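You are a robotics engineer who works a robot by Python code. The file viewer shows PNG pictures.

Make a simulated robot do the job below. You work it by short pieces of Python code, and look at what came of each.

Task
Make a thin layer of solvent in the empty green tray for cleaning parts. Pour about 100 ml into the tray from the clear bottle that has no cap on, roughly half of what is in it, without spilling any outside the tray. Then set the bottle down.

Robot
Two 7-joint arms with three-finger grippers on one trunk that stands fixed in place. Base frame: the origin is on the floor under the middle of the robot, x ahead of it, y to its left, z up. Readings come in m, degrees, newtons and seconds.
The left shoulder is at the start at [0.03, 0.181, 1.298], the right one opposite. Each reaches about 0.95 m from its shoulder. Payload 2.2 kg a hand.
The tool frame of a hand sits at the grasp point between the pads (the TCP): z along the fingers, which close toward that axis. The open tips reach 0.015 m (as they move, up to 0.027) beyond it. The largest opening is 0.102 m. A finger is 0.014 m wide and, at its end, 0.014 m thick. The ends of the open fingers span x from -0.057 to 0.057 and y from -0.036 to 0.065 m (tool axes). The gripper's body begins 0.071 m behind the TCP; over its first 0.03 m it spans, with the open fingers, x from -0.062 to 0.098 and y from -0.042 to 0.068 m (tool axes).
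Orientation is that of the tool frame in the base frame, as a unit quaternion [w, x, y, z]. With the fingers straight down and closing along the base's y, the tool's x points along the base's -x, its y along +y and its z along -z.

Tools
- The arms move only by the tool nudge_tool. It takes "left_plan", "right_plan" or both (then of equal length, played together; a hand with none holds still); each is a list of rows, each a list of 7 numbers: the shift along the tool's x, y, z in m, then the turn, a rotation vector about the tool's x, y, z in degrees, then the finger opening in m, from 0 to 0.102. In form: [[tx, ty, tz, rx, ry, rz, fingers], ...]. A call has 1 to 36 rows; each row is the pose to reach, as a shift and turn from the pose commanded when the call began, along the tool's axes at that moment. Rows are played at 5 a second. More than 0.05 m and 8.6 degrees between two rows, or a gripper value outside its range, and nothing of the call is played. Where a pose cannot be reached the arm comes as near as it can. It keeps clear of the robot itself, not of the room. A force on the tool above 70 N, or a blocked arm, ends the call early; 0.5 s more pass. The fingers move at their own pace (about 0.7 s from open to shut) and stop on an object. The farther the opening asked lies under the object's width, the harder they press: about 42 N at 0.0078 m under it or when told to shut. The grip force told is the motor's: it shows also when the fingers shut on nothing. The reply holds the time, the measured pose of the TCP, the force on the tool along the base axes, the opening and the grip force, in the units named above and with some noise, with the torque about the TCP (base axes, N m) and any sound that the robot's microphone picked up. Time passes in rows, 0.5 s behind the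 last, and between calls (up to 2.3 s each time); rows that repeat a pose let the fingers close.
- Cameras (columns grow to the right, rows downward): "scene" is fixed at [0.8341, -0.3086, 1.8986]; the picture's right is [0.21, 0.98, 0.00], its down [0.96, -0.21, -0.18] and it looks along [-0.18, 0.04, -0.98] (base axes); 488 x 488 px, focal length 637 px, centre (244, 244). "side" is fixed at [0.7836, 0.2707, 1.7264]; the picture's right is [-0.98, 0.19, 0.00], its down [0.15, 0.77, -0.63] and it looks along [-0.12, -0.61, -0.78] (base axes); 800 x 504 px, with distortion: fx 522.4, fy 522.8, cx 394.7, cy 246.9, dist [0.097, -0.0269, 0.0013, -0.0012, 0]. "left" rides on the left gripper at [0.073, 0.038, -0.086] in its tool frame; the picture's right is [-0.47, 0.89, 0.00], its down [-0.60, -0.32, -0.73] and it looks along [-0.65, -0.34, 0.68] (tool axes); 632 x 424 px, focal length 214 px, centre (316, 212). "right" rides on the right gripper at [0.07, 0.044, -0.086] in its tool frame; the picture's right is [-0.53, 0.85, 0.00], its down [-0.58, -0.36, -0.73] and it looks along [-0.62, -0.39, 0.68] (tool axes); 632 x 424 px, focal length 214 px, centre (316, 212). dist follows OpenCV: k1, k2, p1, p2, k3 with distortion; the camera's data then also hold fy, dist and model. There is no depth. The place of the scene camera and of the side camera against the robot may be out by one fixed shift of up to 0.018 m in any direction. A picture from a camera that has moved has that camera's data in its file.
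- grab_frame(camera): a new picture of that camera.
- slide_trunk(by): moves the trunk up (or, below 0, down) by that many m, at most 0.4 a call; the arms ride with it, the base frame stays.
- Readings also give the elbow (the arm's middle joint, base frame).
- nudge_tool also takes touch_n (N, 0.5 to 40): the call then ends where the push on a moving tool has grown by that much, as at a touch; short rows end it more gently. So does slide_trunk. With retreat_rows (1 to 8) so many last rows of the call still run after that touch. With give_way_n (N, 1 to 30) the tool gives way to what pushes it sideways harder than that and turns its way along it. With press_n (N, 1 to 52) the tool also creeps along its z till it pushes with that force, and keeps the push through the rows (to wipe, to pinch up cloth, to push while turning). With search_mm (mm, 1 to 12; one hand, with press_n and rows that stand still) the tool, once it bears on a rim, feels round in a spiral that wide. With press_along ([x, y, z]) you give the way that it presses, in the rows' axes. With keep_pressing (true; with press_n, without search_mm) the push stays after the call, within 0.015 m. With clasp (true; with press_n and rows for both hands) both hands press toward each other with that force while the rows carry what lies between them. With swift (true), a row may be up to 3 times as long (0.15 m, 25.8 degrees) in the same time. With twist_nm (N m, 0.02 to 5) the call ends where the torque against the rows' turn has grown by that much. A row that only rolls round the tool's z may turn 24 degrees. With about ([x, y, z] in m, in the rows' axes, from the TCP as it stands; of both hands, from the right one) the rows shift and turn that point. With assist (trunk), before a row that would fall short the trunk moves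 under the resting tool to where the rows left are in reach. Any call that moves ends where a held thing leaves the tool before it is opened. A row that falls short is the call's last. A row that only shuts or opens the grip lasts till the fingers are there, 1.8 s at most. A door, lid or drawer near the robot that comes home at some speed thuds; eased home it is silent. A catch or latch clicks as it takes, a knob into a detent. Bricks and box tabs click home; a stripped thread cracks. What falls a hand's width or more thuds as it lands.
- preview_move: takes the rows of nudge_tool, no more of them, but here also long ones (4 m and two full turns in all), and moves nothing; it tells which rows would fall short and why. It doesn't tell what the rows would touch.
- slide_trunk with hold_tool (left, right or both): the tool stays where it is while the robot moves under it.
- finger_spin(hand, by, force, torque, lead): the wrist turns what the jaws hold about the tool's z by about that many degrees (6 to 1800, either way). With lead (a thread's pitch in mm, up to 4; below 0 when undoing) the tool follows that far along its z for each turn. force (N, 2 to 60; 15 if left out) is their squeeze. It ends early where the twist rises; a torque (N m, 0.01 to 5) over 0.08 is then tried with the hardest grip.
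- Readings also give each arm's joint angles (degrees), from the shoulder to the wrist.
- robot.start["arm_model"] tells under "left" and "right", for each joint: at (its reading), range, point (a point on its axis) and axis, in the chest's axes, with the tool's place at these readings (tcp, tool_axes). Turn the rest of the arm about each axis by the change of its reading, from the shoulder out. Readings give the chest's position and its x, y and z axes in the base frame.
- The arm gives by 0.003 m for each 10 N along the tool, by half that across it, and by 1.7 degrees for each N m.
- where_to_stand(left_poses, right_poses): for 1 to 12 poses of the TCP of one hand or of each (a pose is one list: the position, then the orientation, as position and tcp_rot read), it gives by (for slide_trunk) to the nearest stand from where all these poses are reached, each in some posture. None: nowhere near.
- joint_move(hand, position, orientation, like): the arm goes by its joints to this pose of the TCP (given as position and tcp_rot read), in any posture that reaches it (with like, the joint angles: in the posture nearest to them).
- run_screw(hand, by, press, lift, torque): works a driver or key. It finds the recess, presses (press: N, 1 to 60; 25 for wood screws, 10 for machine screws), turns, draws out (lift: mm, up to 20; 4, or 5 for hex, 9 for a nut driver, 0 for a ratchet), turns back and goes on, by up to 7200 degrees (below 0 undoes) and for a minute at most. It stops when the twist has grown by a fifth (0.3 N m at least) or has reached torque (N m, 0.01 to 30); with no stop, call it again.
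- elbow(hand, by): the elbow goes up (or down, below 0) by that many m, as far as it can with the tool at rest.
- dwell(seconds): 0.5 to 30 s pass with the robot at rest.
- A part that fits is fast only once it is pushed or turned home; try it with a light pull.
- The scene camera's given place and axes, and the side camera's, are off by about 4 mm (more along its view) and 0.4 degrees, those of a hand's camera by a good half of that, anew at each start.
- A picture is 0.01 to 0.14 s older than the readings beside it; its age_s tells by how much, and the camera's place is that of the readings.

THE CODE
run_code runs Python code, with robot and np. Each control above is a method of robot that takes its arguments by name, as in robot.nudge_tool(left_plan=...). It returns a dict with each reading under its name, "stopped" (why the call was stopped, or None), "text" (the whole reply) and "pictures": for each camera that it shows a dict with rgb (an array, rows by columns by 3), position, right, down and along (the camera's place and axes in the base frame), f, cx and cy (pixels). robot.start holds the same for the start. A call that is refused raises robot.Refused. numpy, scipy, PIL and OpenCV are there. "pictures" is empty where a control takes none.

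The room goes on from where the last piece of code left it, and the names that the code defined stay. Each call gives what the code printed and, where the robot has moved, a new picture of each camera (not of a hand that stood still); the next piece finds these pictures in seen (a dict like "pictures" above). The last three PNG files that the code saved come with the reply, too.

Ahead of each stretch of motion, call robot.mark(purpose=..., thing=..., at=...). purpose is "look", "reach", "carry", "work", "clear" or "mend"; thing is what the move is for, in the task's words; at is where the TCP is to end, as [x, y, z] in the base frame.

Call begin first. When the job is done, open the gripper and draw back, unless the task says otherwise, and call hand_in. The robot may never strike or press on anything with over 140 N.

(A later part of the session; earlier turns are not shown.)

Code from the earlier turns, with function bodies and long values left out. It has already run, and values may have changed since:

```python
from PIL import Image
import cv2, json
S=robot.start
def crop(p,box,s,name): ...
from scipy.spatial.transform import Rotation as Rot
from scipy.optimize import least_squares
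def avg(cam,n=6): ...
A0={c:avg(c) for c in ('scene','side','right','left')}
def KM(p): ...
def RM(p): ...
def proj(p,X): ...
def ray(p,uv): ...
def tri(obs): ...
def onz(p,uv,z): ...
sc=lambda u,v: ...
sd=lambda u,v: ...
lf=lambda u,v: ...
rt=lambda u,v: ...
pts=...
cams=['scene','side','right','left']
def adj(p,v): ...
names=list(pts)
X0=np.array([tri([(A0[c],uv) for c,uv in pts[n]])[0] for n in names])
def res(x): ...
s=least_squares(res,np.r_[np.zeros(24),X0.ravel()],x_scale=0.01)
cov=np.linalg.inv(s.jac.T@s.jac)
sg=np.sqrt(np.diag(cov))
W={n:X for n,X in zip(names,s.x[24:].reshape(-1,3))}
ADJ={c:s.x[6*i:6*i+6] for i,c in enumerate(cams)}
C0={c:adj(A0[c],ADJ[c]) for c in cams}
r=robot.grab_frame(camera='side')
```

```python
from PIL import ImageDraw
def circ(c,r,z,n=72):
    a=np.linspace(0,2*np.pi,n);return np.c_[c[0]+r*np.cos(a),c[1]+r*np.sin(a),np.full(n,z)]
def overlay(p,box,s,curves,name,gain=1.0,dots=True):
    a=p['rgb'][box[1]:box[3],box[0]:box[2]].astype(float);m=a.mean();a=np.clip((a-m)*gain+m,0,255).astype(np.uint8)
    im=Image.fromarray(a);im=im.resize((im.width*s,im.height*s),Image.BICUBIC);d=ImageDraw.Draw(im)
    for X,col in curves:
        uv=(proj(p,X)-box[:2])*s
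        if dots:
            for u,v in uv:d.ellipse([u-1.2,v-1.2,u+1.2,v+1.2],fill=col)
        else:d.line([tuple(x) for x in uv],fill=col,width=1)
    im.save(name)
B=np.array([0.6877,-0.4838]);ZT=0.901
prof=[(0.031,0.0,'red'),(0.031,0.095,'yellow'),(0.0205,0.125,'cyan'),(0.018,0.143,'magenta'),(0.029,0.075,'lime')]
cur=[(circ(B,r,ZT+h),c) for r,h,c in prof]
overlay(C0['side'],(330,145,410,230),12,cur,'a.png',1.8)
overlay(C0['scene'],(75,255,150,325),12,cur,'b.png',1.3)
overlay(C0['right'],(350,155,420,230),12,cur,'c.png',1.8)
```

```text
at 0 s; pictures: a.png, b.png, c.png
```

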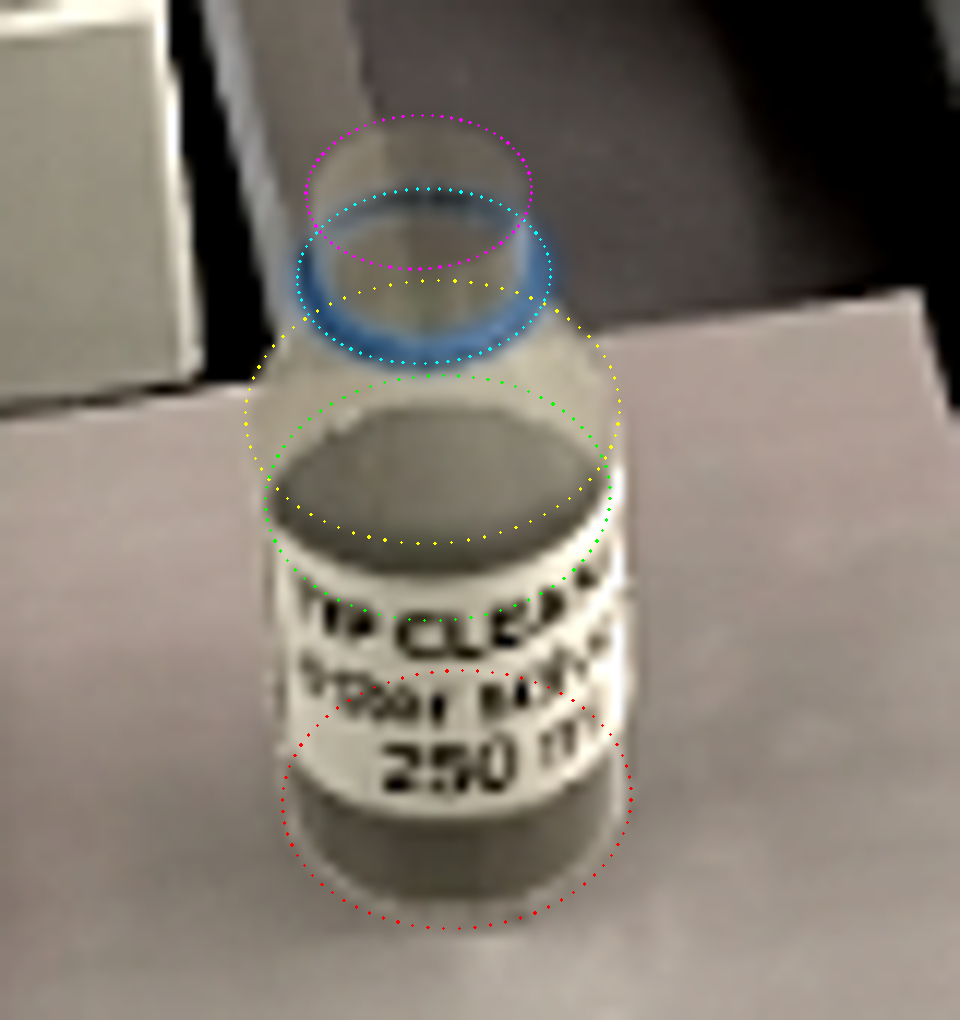

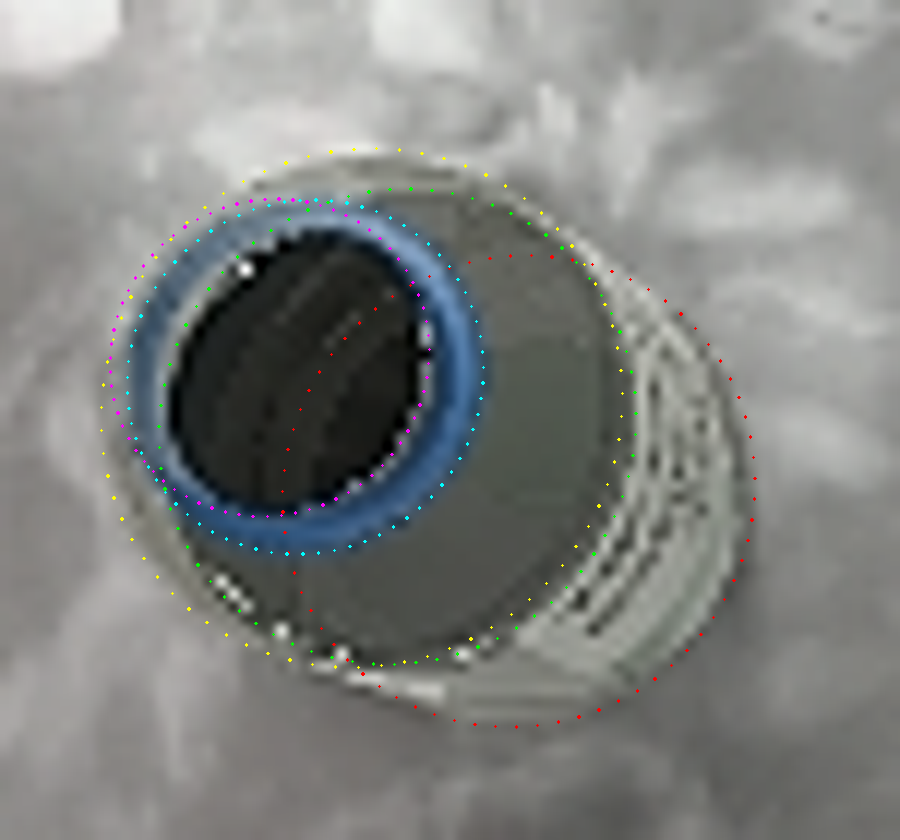

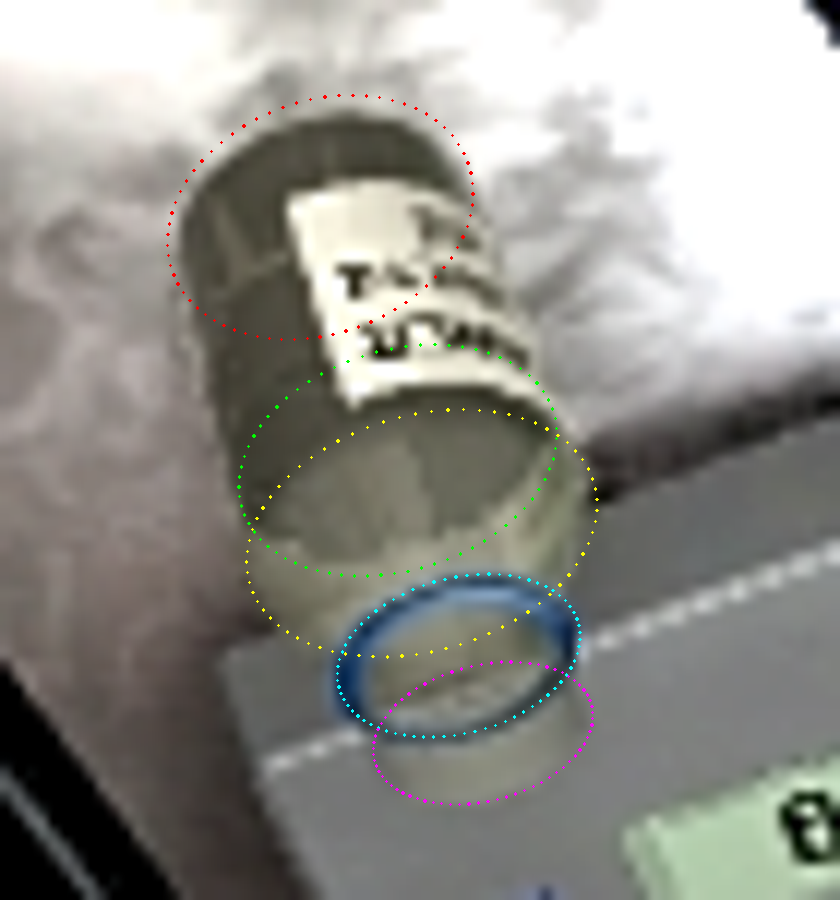

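```python
from scipy.spatial.transform import Slerp
def q2R(q): return Rot.from_quat([q[1],q[2],q[3],q[0]])
def R2q(R): q=R.as_quat(); return [float(q[3]),float(q[0]),float(q[1]),float(q[2])]
AM=S['arm_model']['right'];CH=np.array(S['chest position']);CA=np.array(S['chest axes']).T
def fk(q,ch=CH):
    R=np.eye(3);t=np.zeros(3);P=[]
    for i in range(7):
        a=np.array(AM['axis'][i]);a=a/np.linalg.norm(a);p=np.array(AM['point'][i]);P.append(ch+CA@(R@p+t))
        Ri=Rot.from_rotvec(a*np.radians(q[i]-AM['at'][i])).as_matrix()
        t=R@(p-Ri@p)+t;R=R@Ri
    return ch+CA@(R@np.array(AM['tcp'])+t),Rot.from_matrix(CA@R@np.array(AM['tool_axes']).T),P
RG=np.array(AM['range'])
def ik(p,R,q0,ch=CH):
    def f(q):
        a,b,_=fk(q,ch);return np.r_[(a-p)*1000,np.degrees((b*R.inv()).as_rotvec())*3,(q-q0)*0.02]
    s=least_squares(f,np.clip(q0,RG[:,0]+1,RG[:,1]-1),bounds=(RG[:,0],RG[:,1]));return s.x,np.linalg.norm(s.fun[:6])
q0=np.array(AM['at']);print(fk(q0)[0],R2q(fk(q0)[1]))
def Rgrasp(yaw,alpha):
    g=np.radians(yaw);z=np.array([np.cos(g),np.sin(g),0]);e=np.array([-np.sin(g),np.cos(g),0]);a=np.radians(30-alpha)
    x=np.cos(a)*e+np.sin(a)*np.array([0,0,1.]);return Rot.from_matrix(np.c_[x,np.cross(z,x),z]),z,e
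def rows(p0,R0,poses):
    return [[*map(float,R0.inv().apply(p-p0)),*map(float,np.degrees((R0.inv()*R).as_rotvec())),float(g)] for p,R,g in poses]
def steps(p0,R0,poses):
    a=[(p0,R0,0)]+list(poses)
    return max(np.linalg.norm(a[i+1][0]-a[i][0]) for i in range(len(poses))),max(np.degrees((a[i+1][1]*a[i][1].inv()).magnitude()) for i in range(len(poses)))
def ease(n,a=0.25,b=None):
    b=a if b is None else b
    t=(np.arange(n)+.5)/n;v=np.minimum(1,np.minimum(t/max(a,1e-6),(1-t)/max(b,1e-6)));v=np.sin(v*np.pi/2);s=np.cumsum(v);return s/s[-1]
p0=np.array(S['right_position']);R0=q2R(S['right_tcp_rot'])
for yaw in (0,15,-15):
    Rg,zg,eg=Rgrasp(yaw,9.3)
    pg=np.r_[B,ZT+0.088]-0.009*eg; pp=pg-0.085*zg
    sl=Slerp([0,1],Rot.concatenate([R0,Rg]));c1=pp-0.10*zg+[0,0,0.0]
    poses=[((1-s)**2*p0+2*s*(1-s)*c1+s*s*pp,sl(s),0.102) for s in ease(26)]
    print('yaw',yaw,steps(p0,R0,poses));q=q0
    for i,(p,R,g) in enumerate(poses+[(pg,Rg,0.1)]):
        q,e=ik(p,R,q)
        if i%3==2:print(np.round(p,3),np.round(q),round(e,2),np.round(fk(q)[2][3],2))
    print(robot.preview_move(right_plan=rows(p0,R0,poses+[(pg,Rg,0.102)]))['text'])
for z in (1.33,1.36,1.39):print(z,R0.inv().apply(onz(C0['scene'],(18,8),z)-p0))
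```

```text
[ 0.39978272 -0.47941598  1.25183869] [0.0009498509478690412, 0.00015042119461408654, 0.9999995175167093, -0.0002003072375462285]
yaw 0 (np.float64(0.022268163395107465), np.float64(6.221476364525176))
[ 0.412 -0.482  1.225] [ 33.   4.  15.  93. -14.  57. -23.] 0.0 [ 0.12 -0.36  1.61]
[ 0.437 -0.484  1.168] [ 40.   9.  18.  91.   3.  49. -29.] 0.0 [ 0.14 -0.39  1.58]
[ 0.465 -0.487  1.113] [ 46.  15.  21.  88.  27.  44. -41.] 0.0 [ 0.16 -0.42  1.54]
[ 0.493 -0.489  1.067] [ 51.  22.  26.  83.  51.  44. -54.] 0.0 [ 0.18 -0.44  1.49]
[ 0.521 -0.491  1.032] [ 53.  28.  31.  78.  74.  49. -63.] 0.0 [ 0.19 -0.46  1.44]
[ 0.55  -0.492  1.007] [ 54.  35.  35.  73.  93.  56. -68.] 0.0 [ 0.21 -0.47  1.39]
[ 0.578 -0.493  0.993] [ 53.  42.  37.  69. 111.  64. -69.] 0.0 [ 0.22 -0.46  1.34]
[ 0.598 -0.493  0.989] [ 50.  46.  39.  66. 124.  71. -67.] 0.0 [ 0.24 -0.45  1.31]
[ 0.688 -0.493  0.989] [ 43.  57.  31.  54. 131.  64. -62.] 0.0 [ 0.28 -0.43  1.28]
every row is in reach
yaw 15 (np.float64(0.022917537915056737), np.float64(5.786733041987537))
[ 0.413 -0.486  1.225] [ 34.   5.  15.  92. -14.  58. -24.] 0.0 [ 0.13 -0.36  1.6 ]
[ 0.439 -0.499  1.168] [ 41.  12.  16.  88.   2.  53. -31.] 0.0 [ 0.15 -0.39  1.57]
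[ 0.469 -0.51   1.113] [ 47.  22.  17.  81.  21.  52. -39.] 0.0 [ 0.18 -0.43  1.52]
[ 0.498 -0.517  1.067] [ 51.  31.  19.  75.  40.  54. -45.] 0.0 [ 0.19 -0.46  1.47]
[ 0.527 -0.521  1.032] [ 54.  39.  20.  69.  57.  58. -49.] 0.0 [ 0.21 -0.48  1.41]
[ 0.556 -0.522  1.007] [ 55.  47.  21.  64.  73.  63. -51.] 0.0 [ 0.21 -0.49  1.36]
[ 0.583 -0.52   0.993] [ 55.  53.  23.  61.  90.  67. -52.] 0.0 [ 0.23 -0.48  1.32]
[ 0.604 -0.516  0.989] [ 54.  56.  24.  60. 102.  71. -52.] 0.0 [ 0.24 -0.48  1.29]
[ 0.69  -0.492  0.989] [ 46.  66.  19.  50. 109.  66. -47.] 0.0 [ 0.28 -0.44  1.26]
every row is in reach
yaw -15 (np.float64(0.022490555786191604), np.float64(6.680484861395534))
[ 0.412 -0.477  1.225] [ 33.   3.  16.  94. -14.  56. -22.] 0.0 [ 0.12 -0.36  1.61]
[ 0.438 -0.47   1.168] [ 39.   6.  19.  95.   4.  44. -27.] 0.0 [ 0.14 -0.38  1.59]
[ 0.467 -0.464  1.113] [ 45.  10.  26.  93.  33.  35. -43.] 0.01 [ 0.15 -0.4   1.55]
[ 0.495 -0.461  1.067] [ 49.  12.  37.  87.  67.  36. -65.] 0.01 [ 0.17 -0.42  1.5 ]
[ 0.524 -0.46   1.032] [ 51.  17.  47.  79.  95.  43. -79.] 0.0 [ 0.18 -0.43  1.45]
[ 0.551 -0.461  1.007] [ 50.  24.  53.  73. 116.  54. -84.] 0.0 [ 0.2  -0.43  1.39]
[ 0.579 -0.465  0.993] [ 47.  32.  56.  66. 134.  66. -82.] 0.0 [ 0.23 -0.42  1.34]
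[ 0.599 -0.469  0.989] [ 43.  38.  56.  62. 148.  73. -78.] 0.0 [ 0.25 -0.41  1.32]
[ 0.685 -0.492  0.989] [ 38.  50.  46.  49. 153.  64. -74.] 0.0 [ 0.29 -0.39  1.28]
every row is in reach
1.33 [-0.04762923  0.02308496 -0.07994955]
1.36 [-0.06759088  0.03101546 -0.10997379]
1.39 [-0.08755253  0.03894596 -0.13999803]
at 0 s; pictures: scene, side
```

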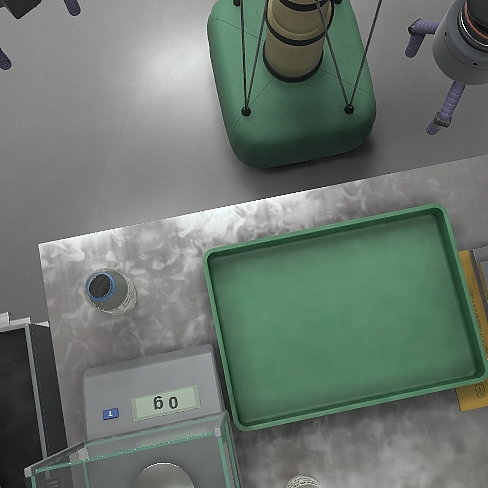

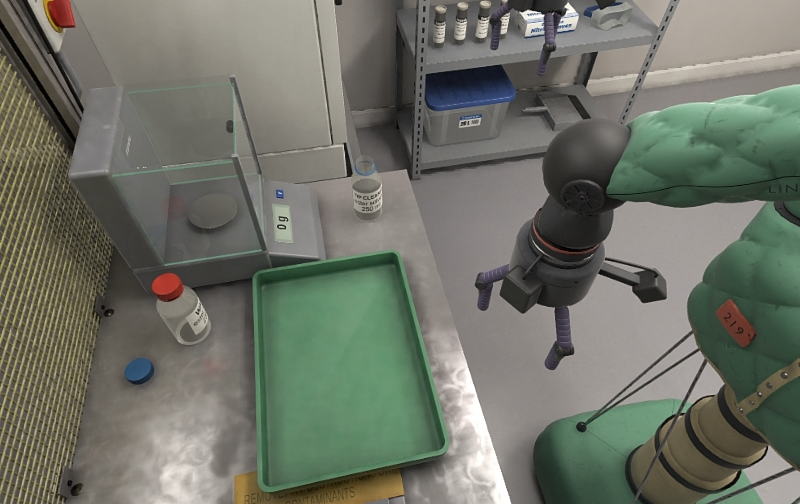

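```python
for yaw in (0,8):
  for yaw2,beta in ((10,0),(15,25)):
    Rg,zg,eg=Rgrasp(yaw,9.3)
    pg=np.r_[B,ZT+0.088]-0.009*eg; pp=pg-0.085*zg
    sl=Slerp([0,1],Rot.concatenate([R0,Rg]));c1=pp-0.10*zg
    poses=[((1-s)**2*p0+2*s*(1-s)*c1+s*s*pp,sl(s),0.102) for s in ease(10)]+[(pg,Rg,0.102)]
    n=len(poses)
    poses+=[(pg+[0,0,.07],Rg,.102)]
    Rz=lambda a:Rot.from_euler('z',a,degrees=True);Ry=lambda a:Rot.from_euler('y',a,degrees=True);Rx=lambda a:Rot.from_euler('x',a,degrees=True)
    Rb=Rgrasp(0,9.3)[0]
    poses+=[(np.array([.72,-.35,1.06]),Rz((yaw+yaw2)/2)*Rb,.102)]
    for th in (0,20,40,60,75,90):
        poses+=[(np.array([.78,-.23,1.06-0.07*th/90]),Rz(yaw2)*Ry(beta*th/90)*Rx(-th)*Rb,.102)]
    q=q0;print(yaw,yaw2,beta)
    for i,(p,R,g) in enumerate(poses):
        q,e=ik(p,R,q)
        if i>=n:print(np.round(p,3),np.round(q),round(e,2),np.round(fk(q)[2][3],2),np.round(fk(q)[2][5],2))
    print(robot.preview_move(right_plan=rows(p0,R0,poses))['text'])
```

```text
0 10 0
[ 0.688 -0.493  1.059] [ 41.  45.  34.  62. 132.  62. -62.] 0.0 [ 0.27 -0.43  1.35] [ 0.46 -0.49  1.06]
[ 0.72 -0.35  1.06] [ 29.  44.  39.  66. 141.  63. -71.] 0.0 [ 0.31 -0.37  1.36] [ 0.49 -0.37  1.06]
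[ 0.78 -0.23  1.06] [ 17.  52.  37.  60. 148.  59. -73.] 0.0 [ 0.35 -0.3   1.34] [ 0.55 -0.27  1.06]
[ 0.78  -0.23   1.044] [ 18.  54.  38.  57. 148.  59. -93.] 0.0 [ 0.35 -0.3   1.32] [ 0.55 -0.27  1.04]
[ 0.78  -0.23   1.029] [  18.   56.   39.   53.  147.   59. -112.] 0.0 [ 0.35 -0.3   1.31] [ 0.55 -0.27  1.03]
[ 0.78  -0.23   1.013] [  19.   58.   40.   50.  146.   59. -132.] 0.0 [ 0.35 -0.3   1.29] [ 0.55 -0.27  1.01]
[ 0.78  -0.23   1.002] [  19.   59.   41.   47.  146.   59. -147.] 0.0 [ 0.35 -0.3   1.28] [ 0.55 -0.27  1.  ]
[ 0.78 -0.23  0.99] [  20.   61.   42.   44.  145.   59. -161.] 0.0 [ 0.35 -0.29  1.27] [ 0.55 -0.27  0.99]
every row is in reach
0 15 25
[ 0.688 -0.493  1.059] [ 41.  45.  34.  62. 132.  62. -62.] 0.0 [ 0.27 -0.43  1.35] [ 0.46 -0.49  1.06]
[ 0.72 -0.35  1.06] [ 30.  44.  39.  66. 137.  63. -68.] 0.0 [ 0.31 -0.37  1.35] [ 0.49 -0.38  1.06]
[ 0.78 -0.23  1.06] [ 19.  53.  35.  59. 140.  58. -68.] 0.0 [ 0.35 -0.31  1.34] [ 0.56 -0.29  1.06]
[ 0.78  -0.23   1.044] [ 19.  51.  37.  58. 140.  52. -87.] 0.0 [ 0.35 -0.31  1.34] [ 0.56 -0.29  1.07]
[ 0.78  -0.23   1.029] [  18.   50.   38.   57.  139.   45. -107.] 0.0 [ 0.35 -0.31  1.34] [ 0.56 -0.29  1.07]
[ 0.78  -0.23   1.013] [  18.   49.   40.   55.  138.   38. -125.] 0.01 [ 0.34 -0.31  1.34] [ 0.57 -0.29  1.08]
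[ 0.78  -0.23   1.002] [  17.   49.   41.   52.  137.   33. -139.] 0.0 [ 0.34 -0.3   1.34] [ 0.57 -0.29  1.08]
[ 0.78 -0.23  0.99] [  17.   49.   42.   50.  135.   28. -151.] 0.0 [ 0.34 -0.3   1.34] [ 0.58 -0.28  1.09]
every row is in reach
8 10 0
[ 0.689 -0.493  1.059] [ 43.  49.  27.  62. 120.  63. -54.] 0.0 [ 0.27 -0.44  1.34] [ 0.46 -0.52  1.06]
[ 0.72 -0.35  1.06] [ 31.  46.  35.  68. 135.  63. -68.] 0.01 [ 0.31 -0.38  1.36] [ 0.49 -0.39  1.06]
[ 0.78 -0.23  1.06] [ 17.  53.  34.  62. 148.  59. -73.] 0.0 [ 0.35 -0.31  1.34] [ 0.55 -0.27  1.06]
[ 0.78  -0.23   1.044] [ 18.  55.  35.  59. 148.  60. -93.] 0.0 [ 0.36 -0.3   1.33] [ 0.55 -0.27  1.04]
[ 0.78  -0.23   1.029] [  18.   57.   36.   56.  147.   60. -113.] 0.0 [ 0.36 -0.3   1.31] [ 0.55 -0.27  1.03]
[ 0.78  -0.23   1.013] [  19.   59.   37.   53.  147.   60. -133.] 0.0 [ 0.36 -0.3   1.3 ] [ 0.55 -0.27  1.01]
[ 0.78  -0.23   1.002] [  19.   60.   38.   50.  146.   60. -147.] 0.0 [ 0.35 -0.3   1.28] [ 0.55 -0.27  1.  ]
[ 0.78 -0.23  0.99] [  20.   62.   38.   48.  146.   59. -162.] 0.0 [ 0.35 -0.3   1.27] [ 0.55 -0.27  0.99]
every row is in reach
8 15 25
[ 0.689 -0.493  1.059] [ 43.  49.  27.  62. 120.  63. -54.] 0.0 [ 0.27 -0.44  1.34] [ 0.46 -0.52  1.06]
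[ 0.72 -0.35  1.06] [ 31.  47.  34.  67. 131.  63. -65.] 0.01 [ 0.31 -0.38  1.35] [ 0.5  -0.4   1.06]
[ 0.78 -0.23  1.06] [ 19.  54.  32.  61. 140.  58. -68.] 0.0 [ 0.35 -0.32  1.34] [ 0.56 -0.29  1.06]
[ 0.78  -0.23   1.044] [ 19.  52.  34.  61. 140.  52. -88.] 0.0 [ 0.35 -0.31  1.34] [ 0.56 -0.29  1.07]
[ 0.78  -0.23   1.029] [  18.   51.   35.   59.  140.   46. -107.] 0.0 [ 0.35 -0.31  1.35] [ 0.56 -0.29  1.07]
[ 0.78  -0.23   1.013] [  18.   51.   37.   58.  139.   39. -126.] 0.01 [ 0.35 -0.31  1.35] [ 0.57 -0.29  1.08]
[ 0.78  -0.23   1.002] [  17.   50.   38.   56.  138.   34. -140.] 0.0 [ 0.35 -0.31  1.35] [ 0.57 -0.29  1.08]
[ 0.78 -0.23  0.99] [  17.   50.   39.   53.  137.   29. -153.] 0.0 [ 0.35 -0.3   1.34] [ 0.58 -0.28  1.09]
every row is in reach
at 0 s; pictures: scene, side
```

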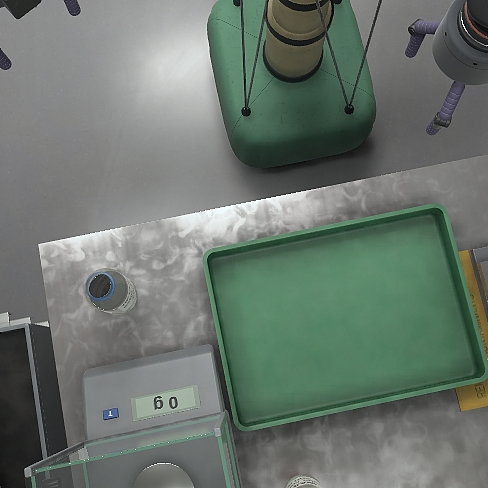

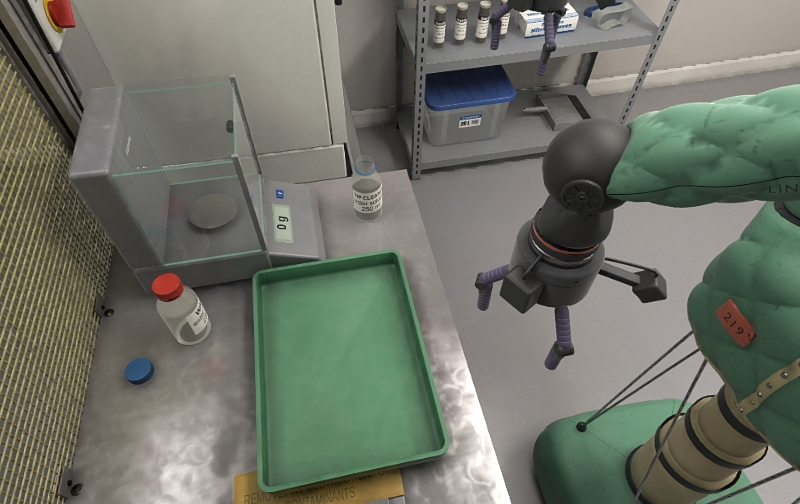

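```python
pc,Rc=p0.copy(),R0
LOG=[]
def go(poses,**kw):
    global pc,Rc
    r=robot.nudge_tool(right_plan=rows(pc,Rc,poses),**kw);LOG.append(r)
    pm=np.array(r['right_position']);Rm=q2R(r['right_tcp_rot'])
    if r['stopped']: pc,Rc=pm,Rm
    else: pc,Rc=np.array(poses[-1][0]),poses[-1][1]
    print('stopped:',r['stopped'],'| err mm',np.round((pm-poses[-1][0])*1000,1),'deg',np.round(np.degrees((Rm*poses[-1][1].inv()).as_rotvec()),2))
    print('\n'.join(l for l in r['text'].split('\n') if not l.startswith('left_')))
    return r
YAW=5
Rg,zg,eg=Rgrasp(YAW,9.3)
pg=np.r_[B,ZT+0.088]-0.010*eg; pp=pg-0.075*zg
sl=Slerp([0,1],Rot.concatenate([R0,Rg]));c1=pp-0.10*zg
poses=[((1-s)**2*p0+2*s*(1-s)*c1+s*s*pp,sl(s),0.102) for s in ease(22)]
print(steps(pc,Rc,poses))
robot.mark(purpose='reach',thing='clear bottle that has no cap on',at=[float(v) for v in pg])
r=go(poses)
```

```text
(np.float64(0.02673595999007995), np.float64(7.175073267370834))
stopped: None | err mm [-0.3  0.8  1. ] deg [-0.11  0.11  0.44]
t: 5.6
right_position: [0.6136, -0.4995, 0.99]
right_tcp_rot: [0.374, 0.562, 0.43, 0.599]
right_wrist_force: [0.2, -0.1, 0.3]
right_ft_torque: [-0.01, 0.03, -0.02]
right_opening: 0.0996
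right_grasp_force: 0.1
right_joint angles: [50.0, 49.7, 34.1, 64.1, 119.8, 70.8, -61.9]
right_elbow: [0.2431, -0.4582, 1.3067]
right joints allow a turn about the tool's z of: [230.0, -120.0]
trunk travel left (down, up): [-0.382, 0.158]
chest position: [0.005, -0.0029, 1.2961]
chest axes: [[1.0, 0.0, -0.0033], [0.0, 1.0, 0.0019], [0.0033, -0.0019, 1.0]]
at 6 s; pictures: scene, right, side
```

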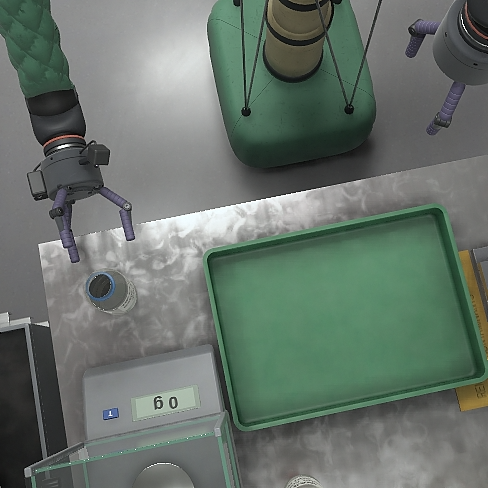

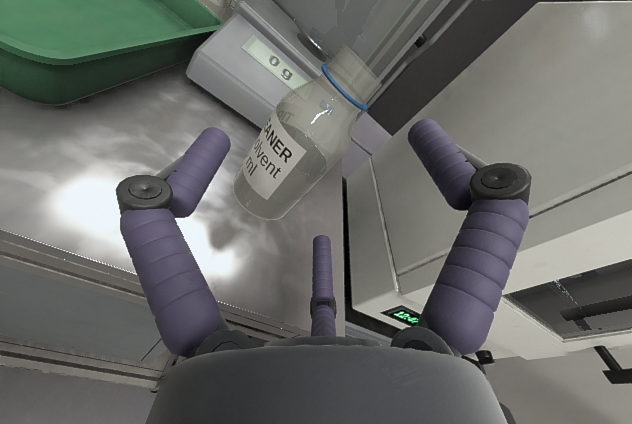

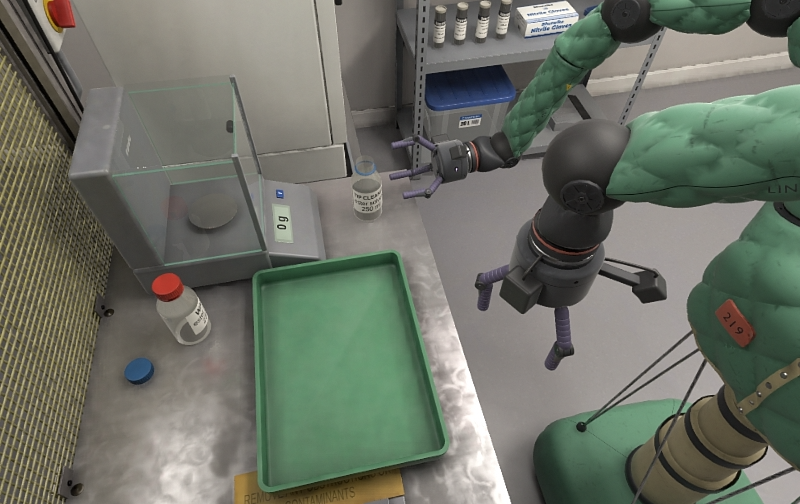

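```python
A1={c:avg(c) for c in ('scene','side','right')}
C1={c:adj(A1[c],ADJ[c]) for c in ('scene','side')};C1['right']=A1['right']
pm1=np.array(r['right_position']);Rm1=q2R(r['right_tcp_rot'])
def fingers(p,R,rad=0.057,z0=-0.025,z1=0.015):
    return [(p+R.apply(np.c_[np.full(9,rad*np.cos(a)),np.full(9,rad*np.sin(a)),np.linspace(z0,z1,9)]),'orange') for a in np.radians([90,210,330])]
prof=[(0.0305,0.0,'red'),(0.0305,0.095,'yellow'),(0.0205,0.125,'cyan'),(0.0175,0.142,'magenta'),(0.029,0.07,'lime')]
cur=[(circ(B,r_,ZT+h),c) for r_,h,c in prof]+fingers(pm1,Rm1)
overlay(C1['right'],(190,30,450,260),5,cur,'a.png',1.3)
overlay(C1['scene'],(20,130,170,330),6,cur,'b.png',1.0)
overlay(C1['side'],(335,120,495,235),8,cur,'c.png',1.0)
```

```text
at 6 s; pictures: a.png, b.png, c.png
```

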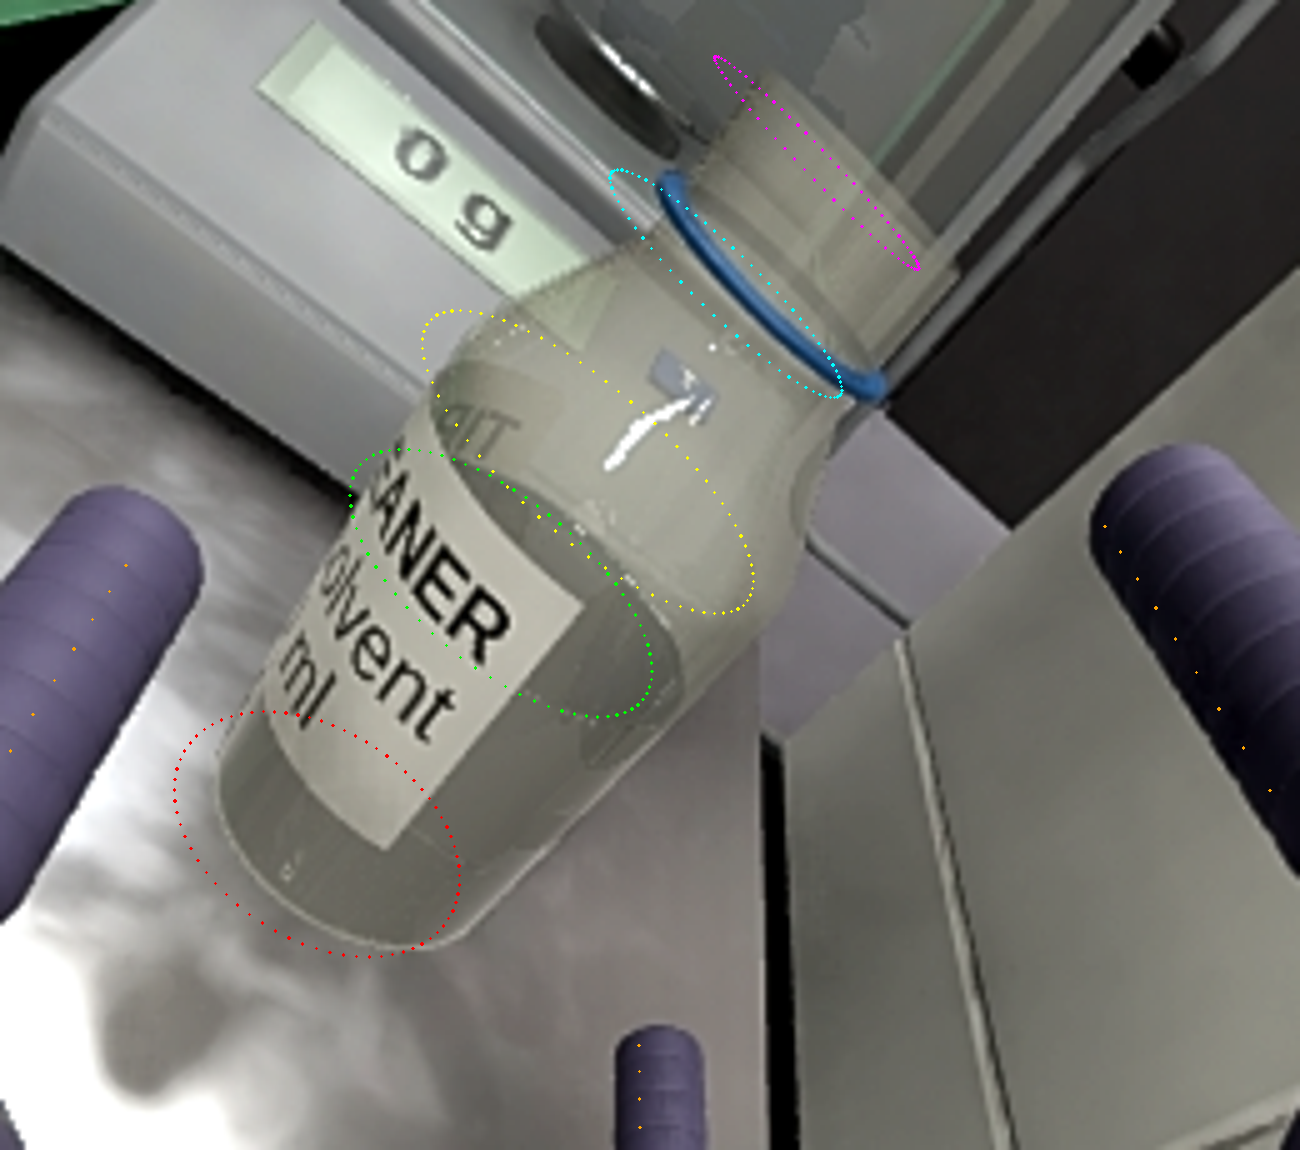

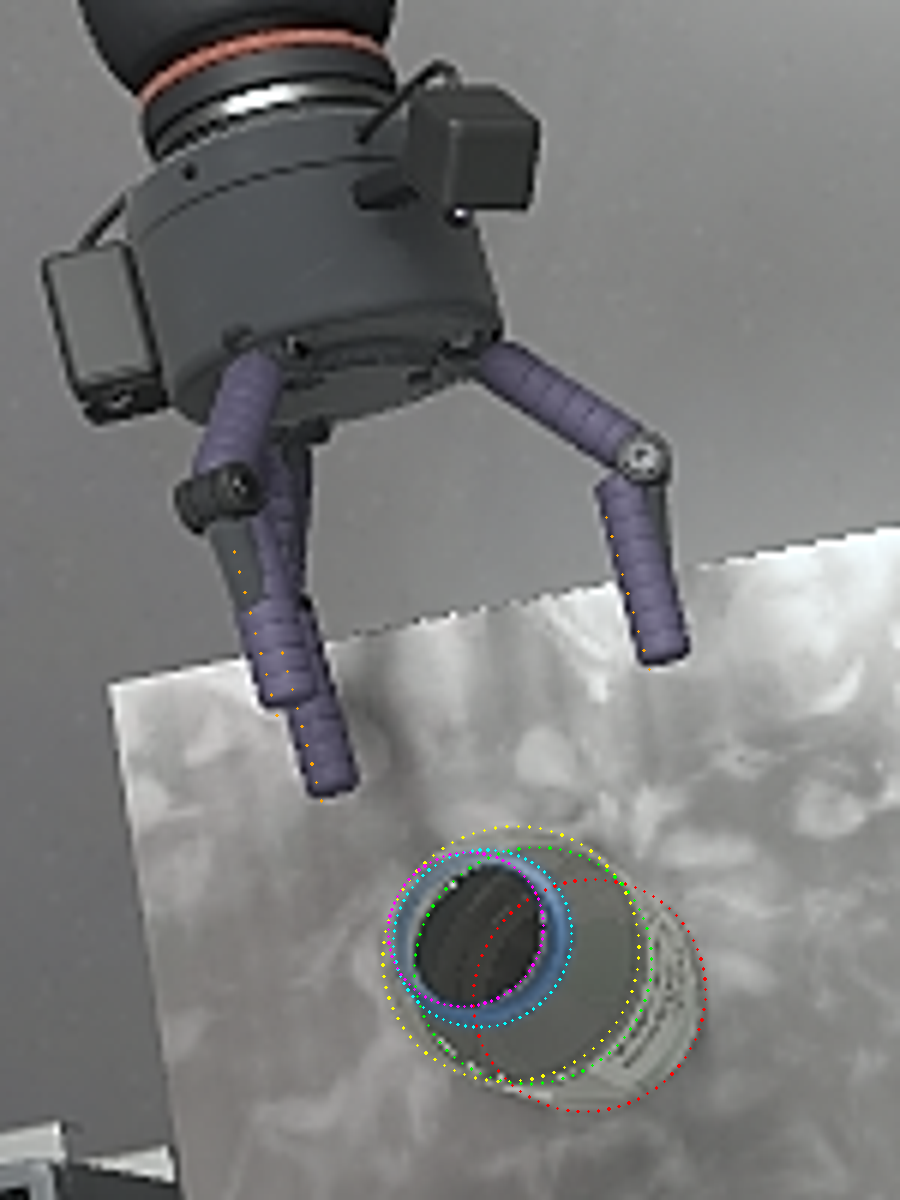

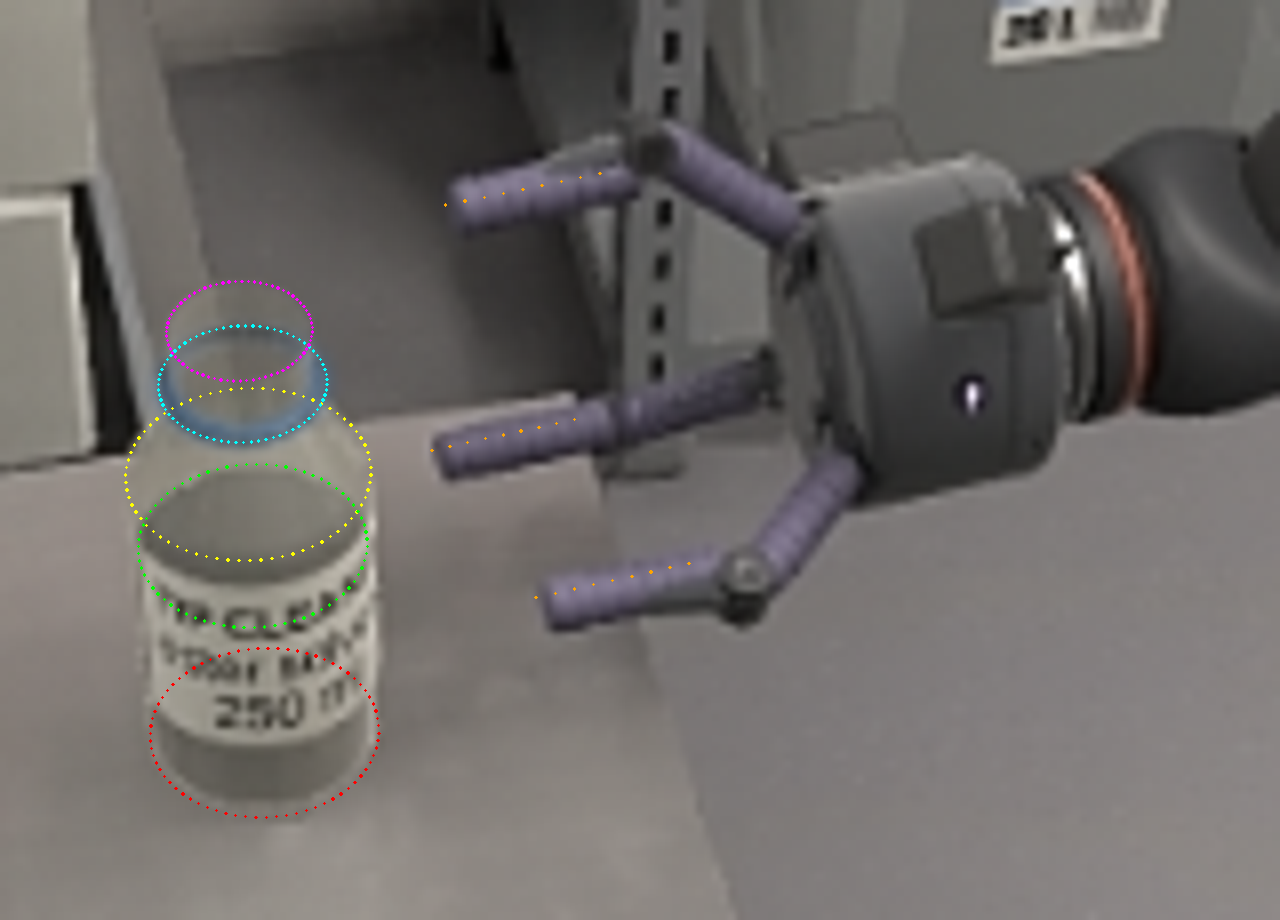

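```python
overlay(C1['right'],(220,30,400,230),7,[],'a.png',1.8)
overlay(C1['right'],(150,100,510,320),4,[],'b.png',1.2)
overlay(C1['right'],(0,0,320,250),4,[],'c.png',1.0)
```

```text
at 6 s; pictures: a.png, b.png, c.png
```

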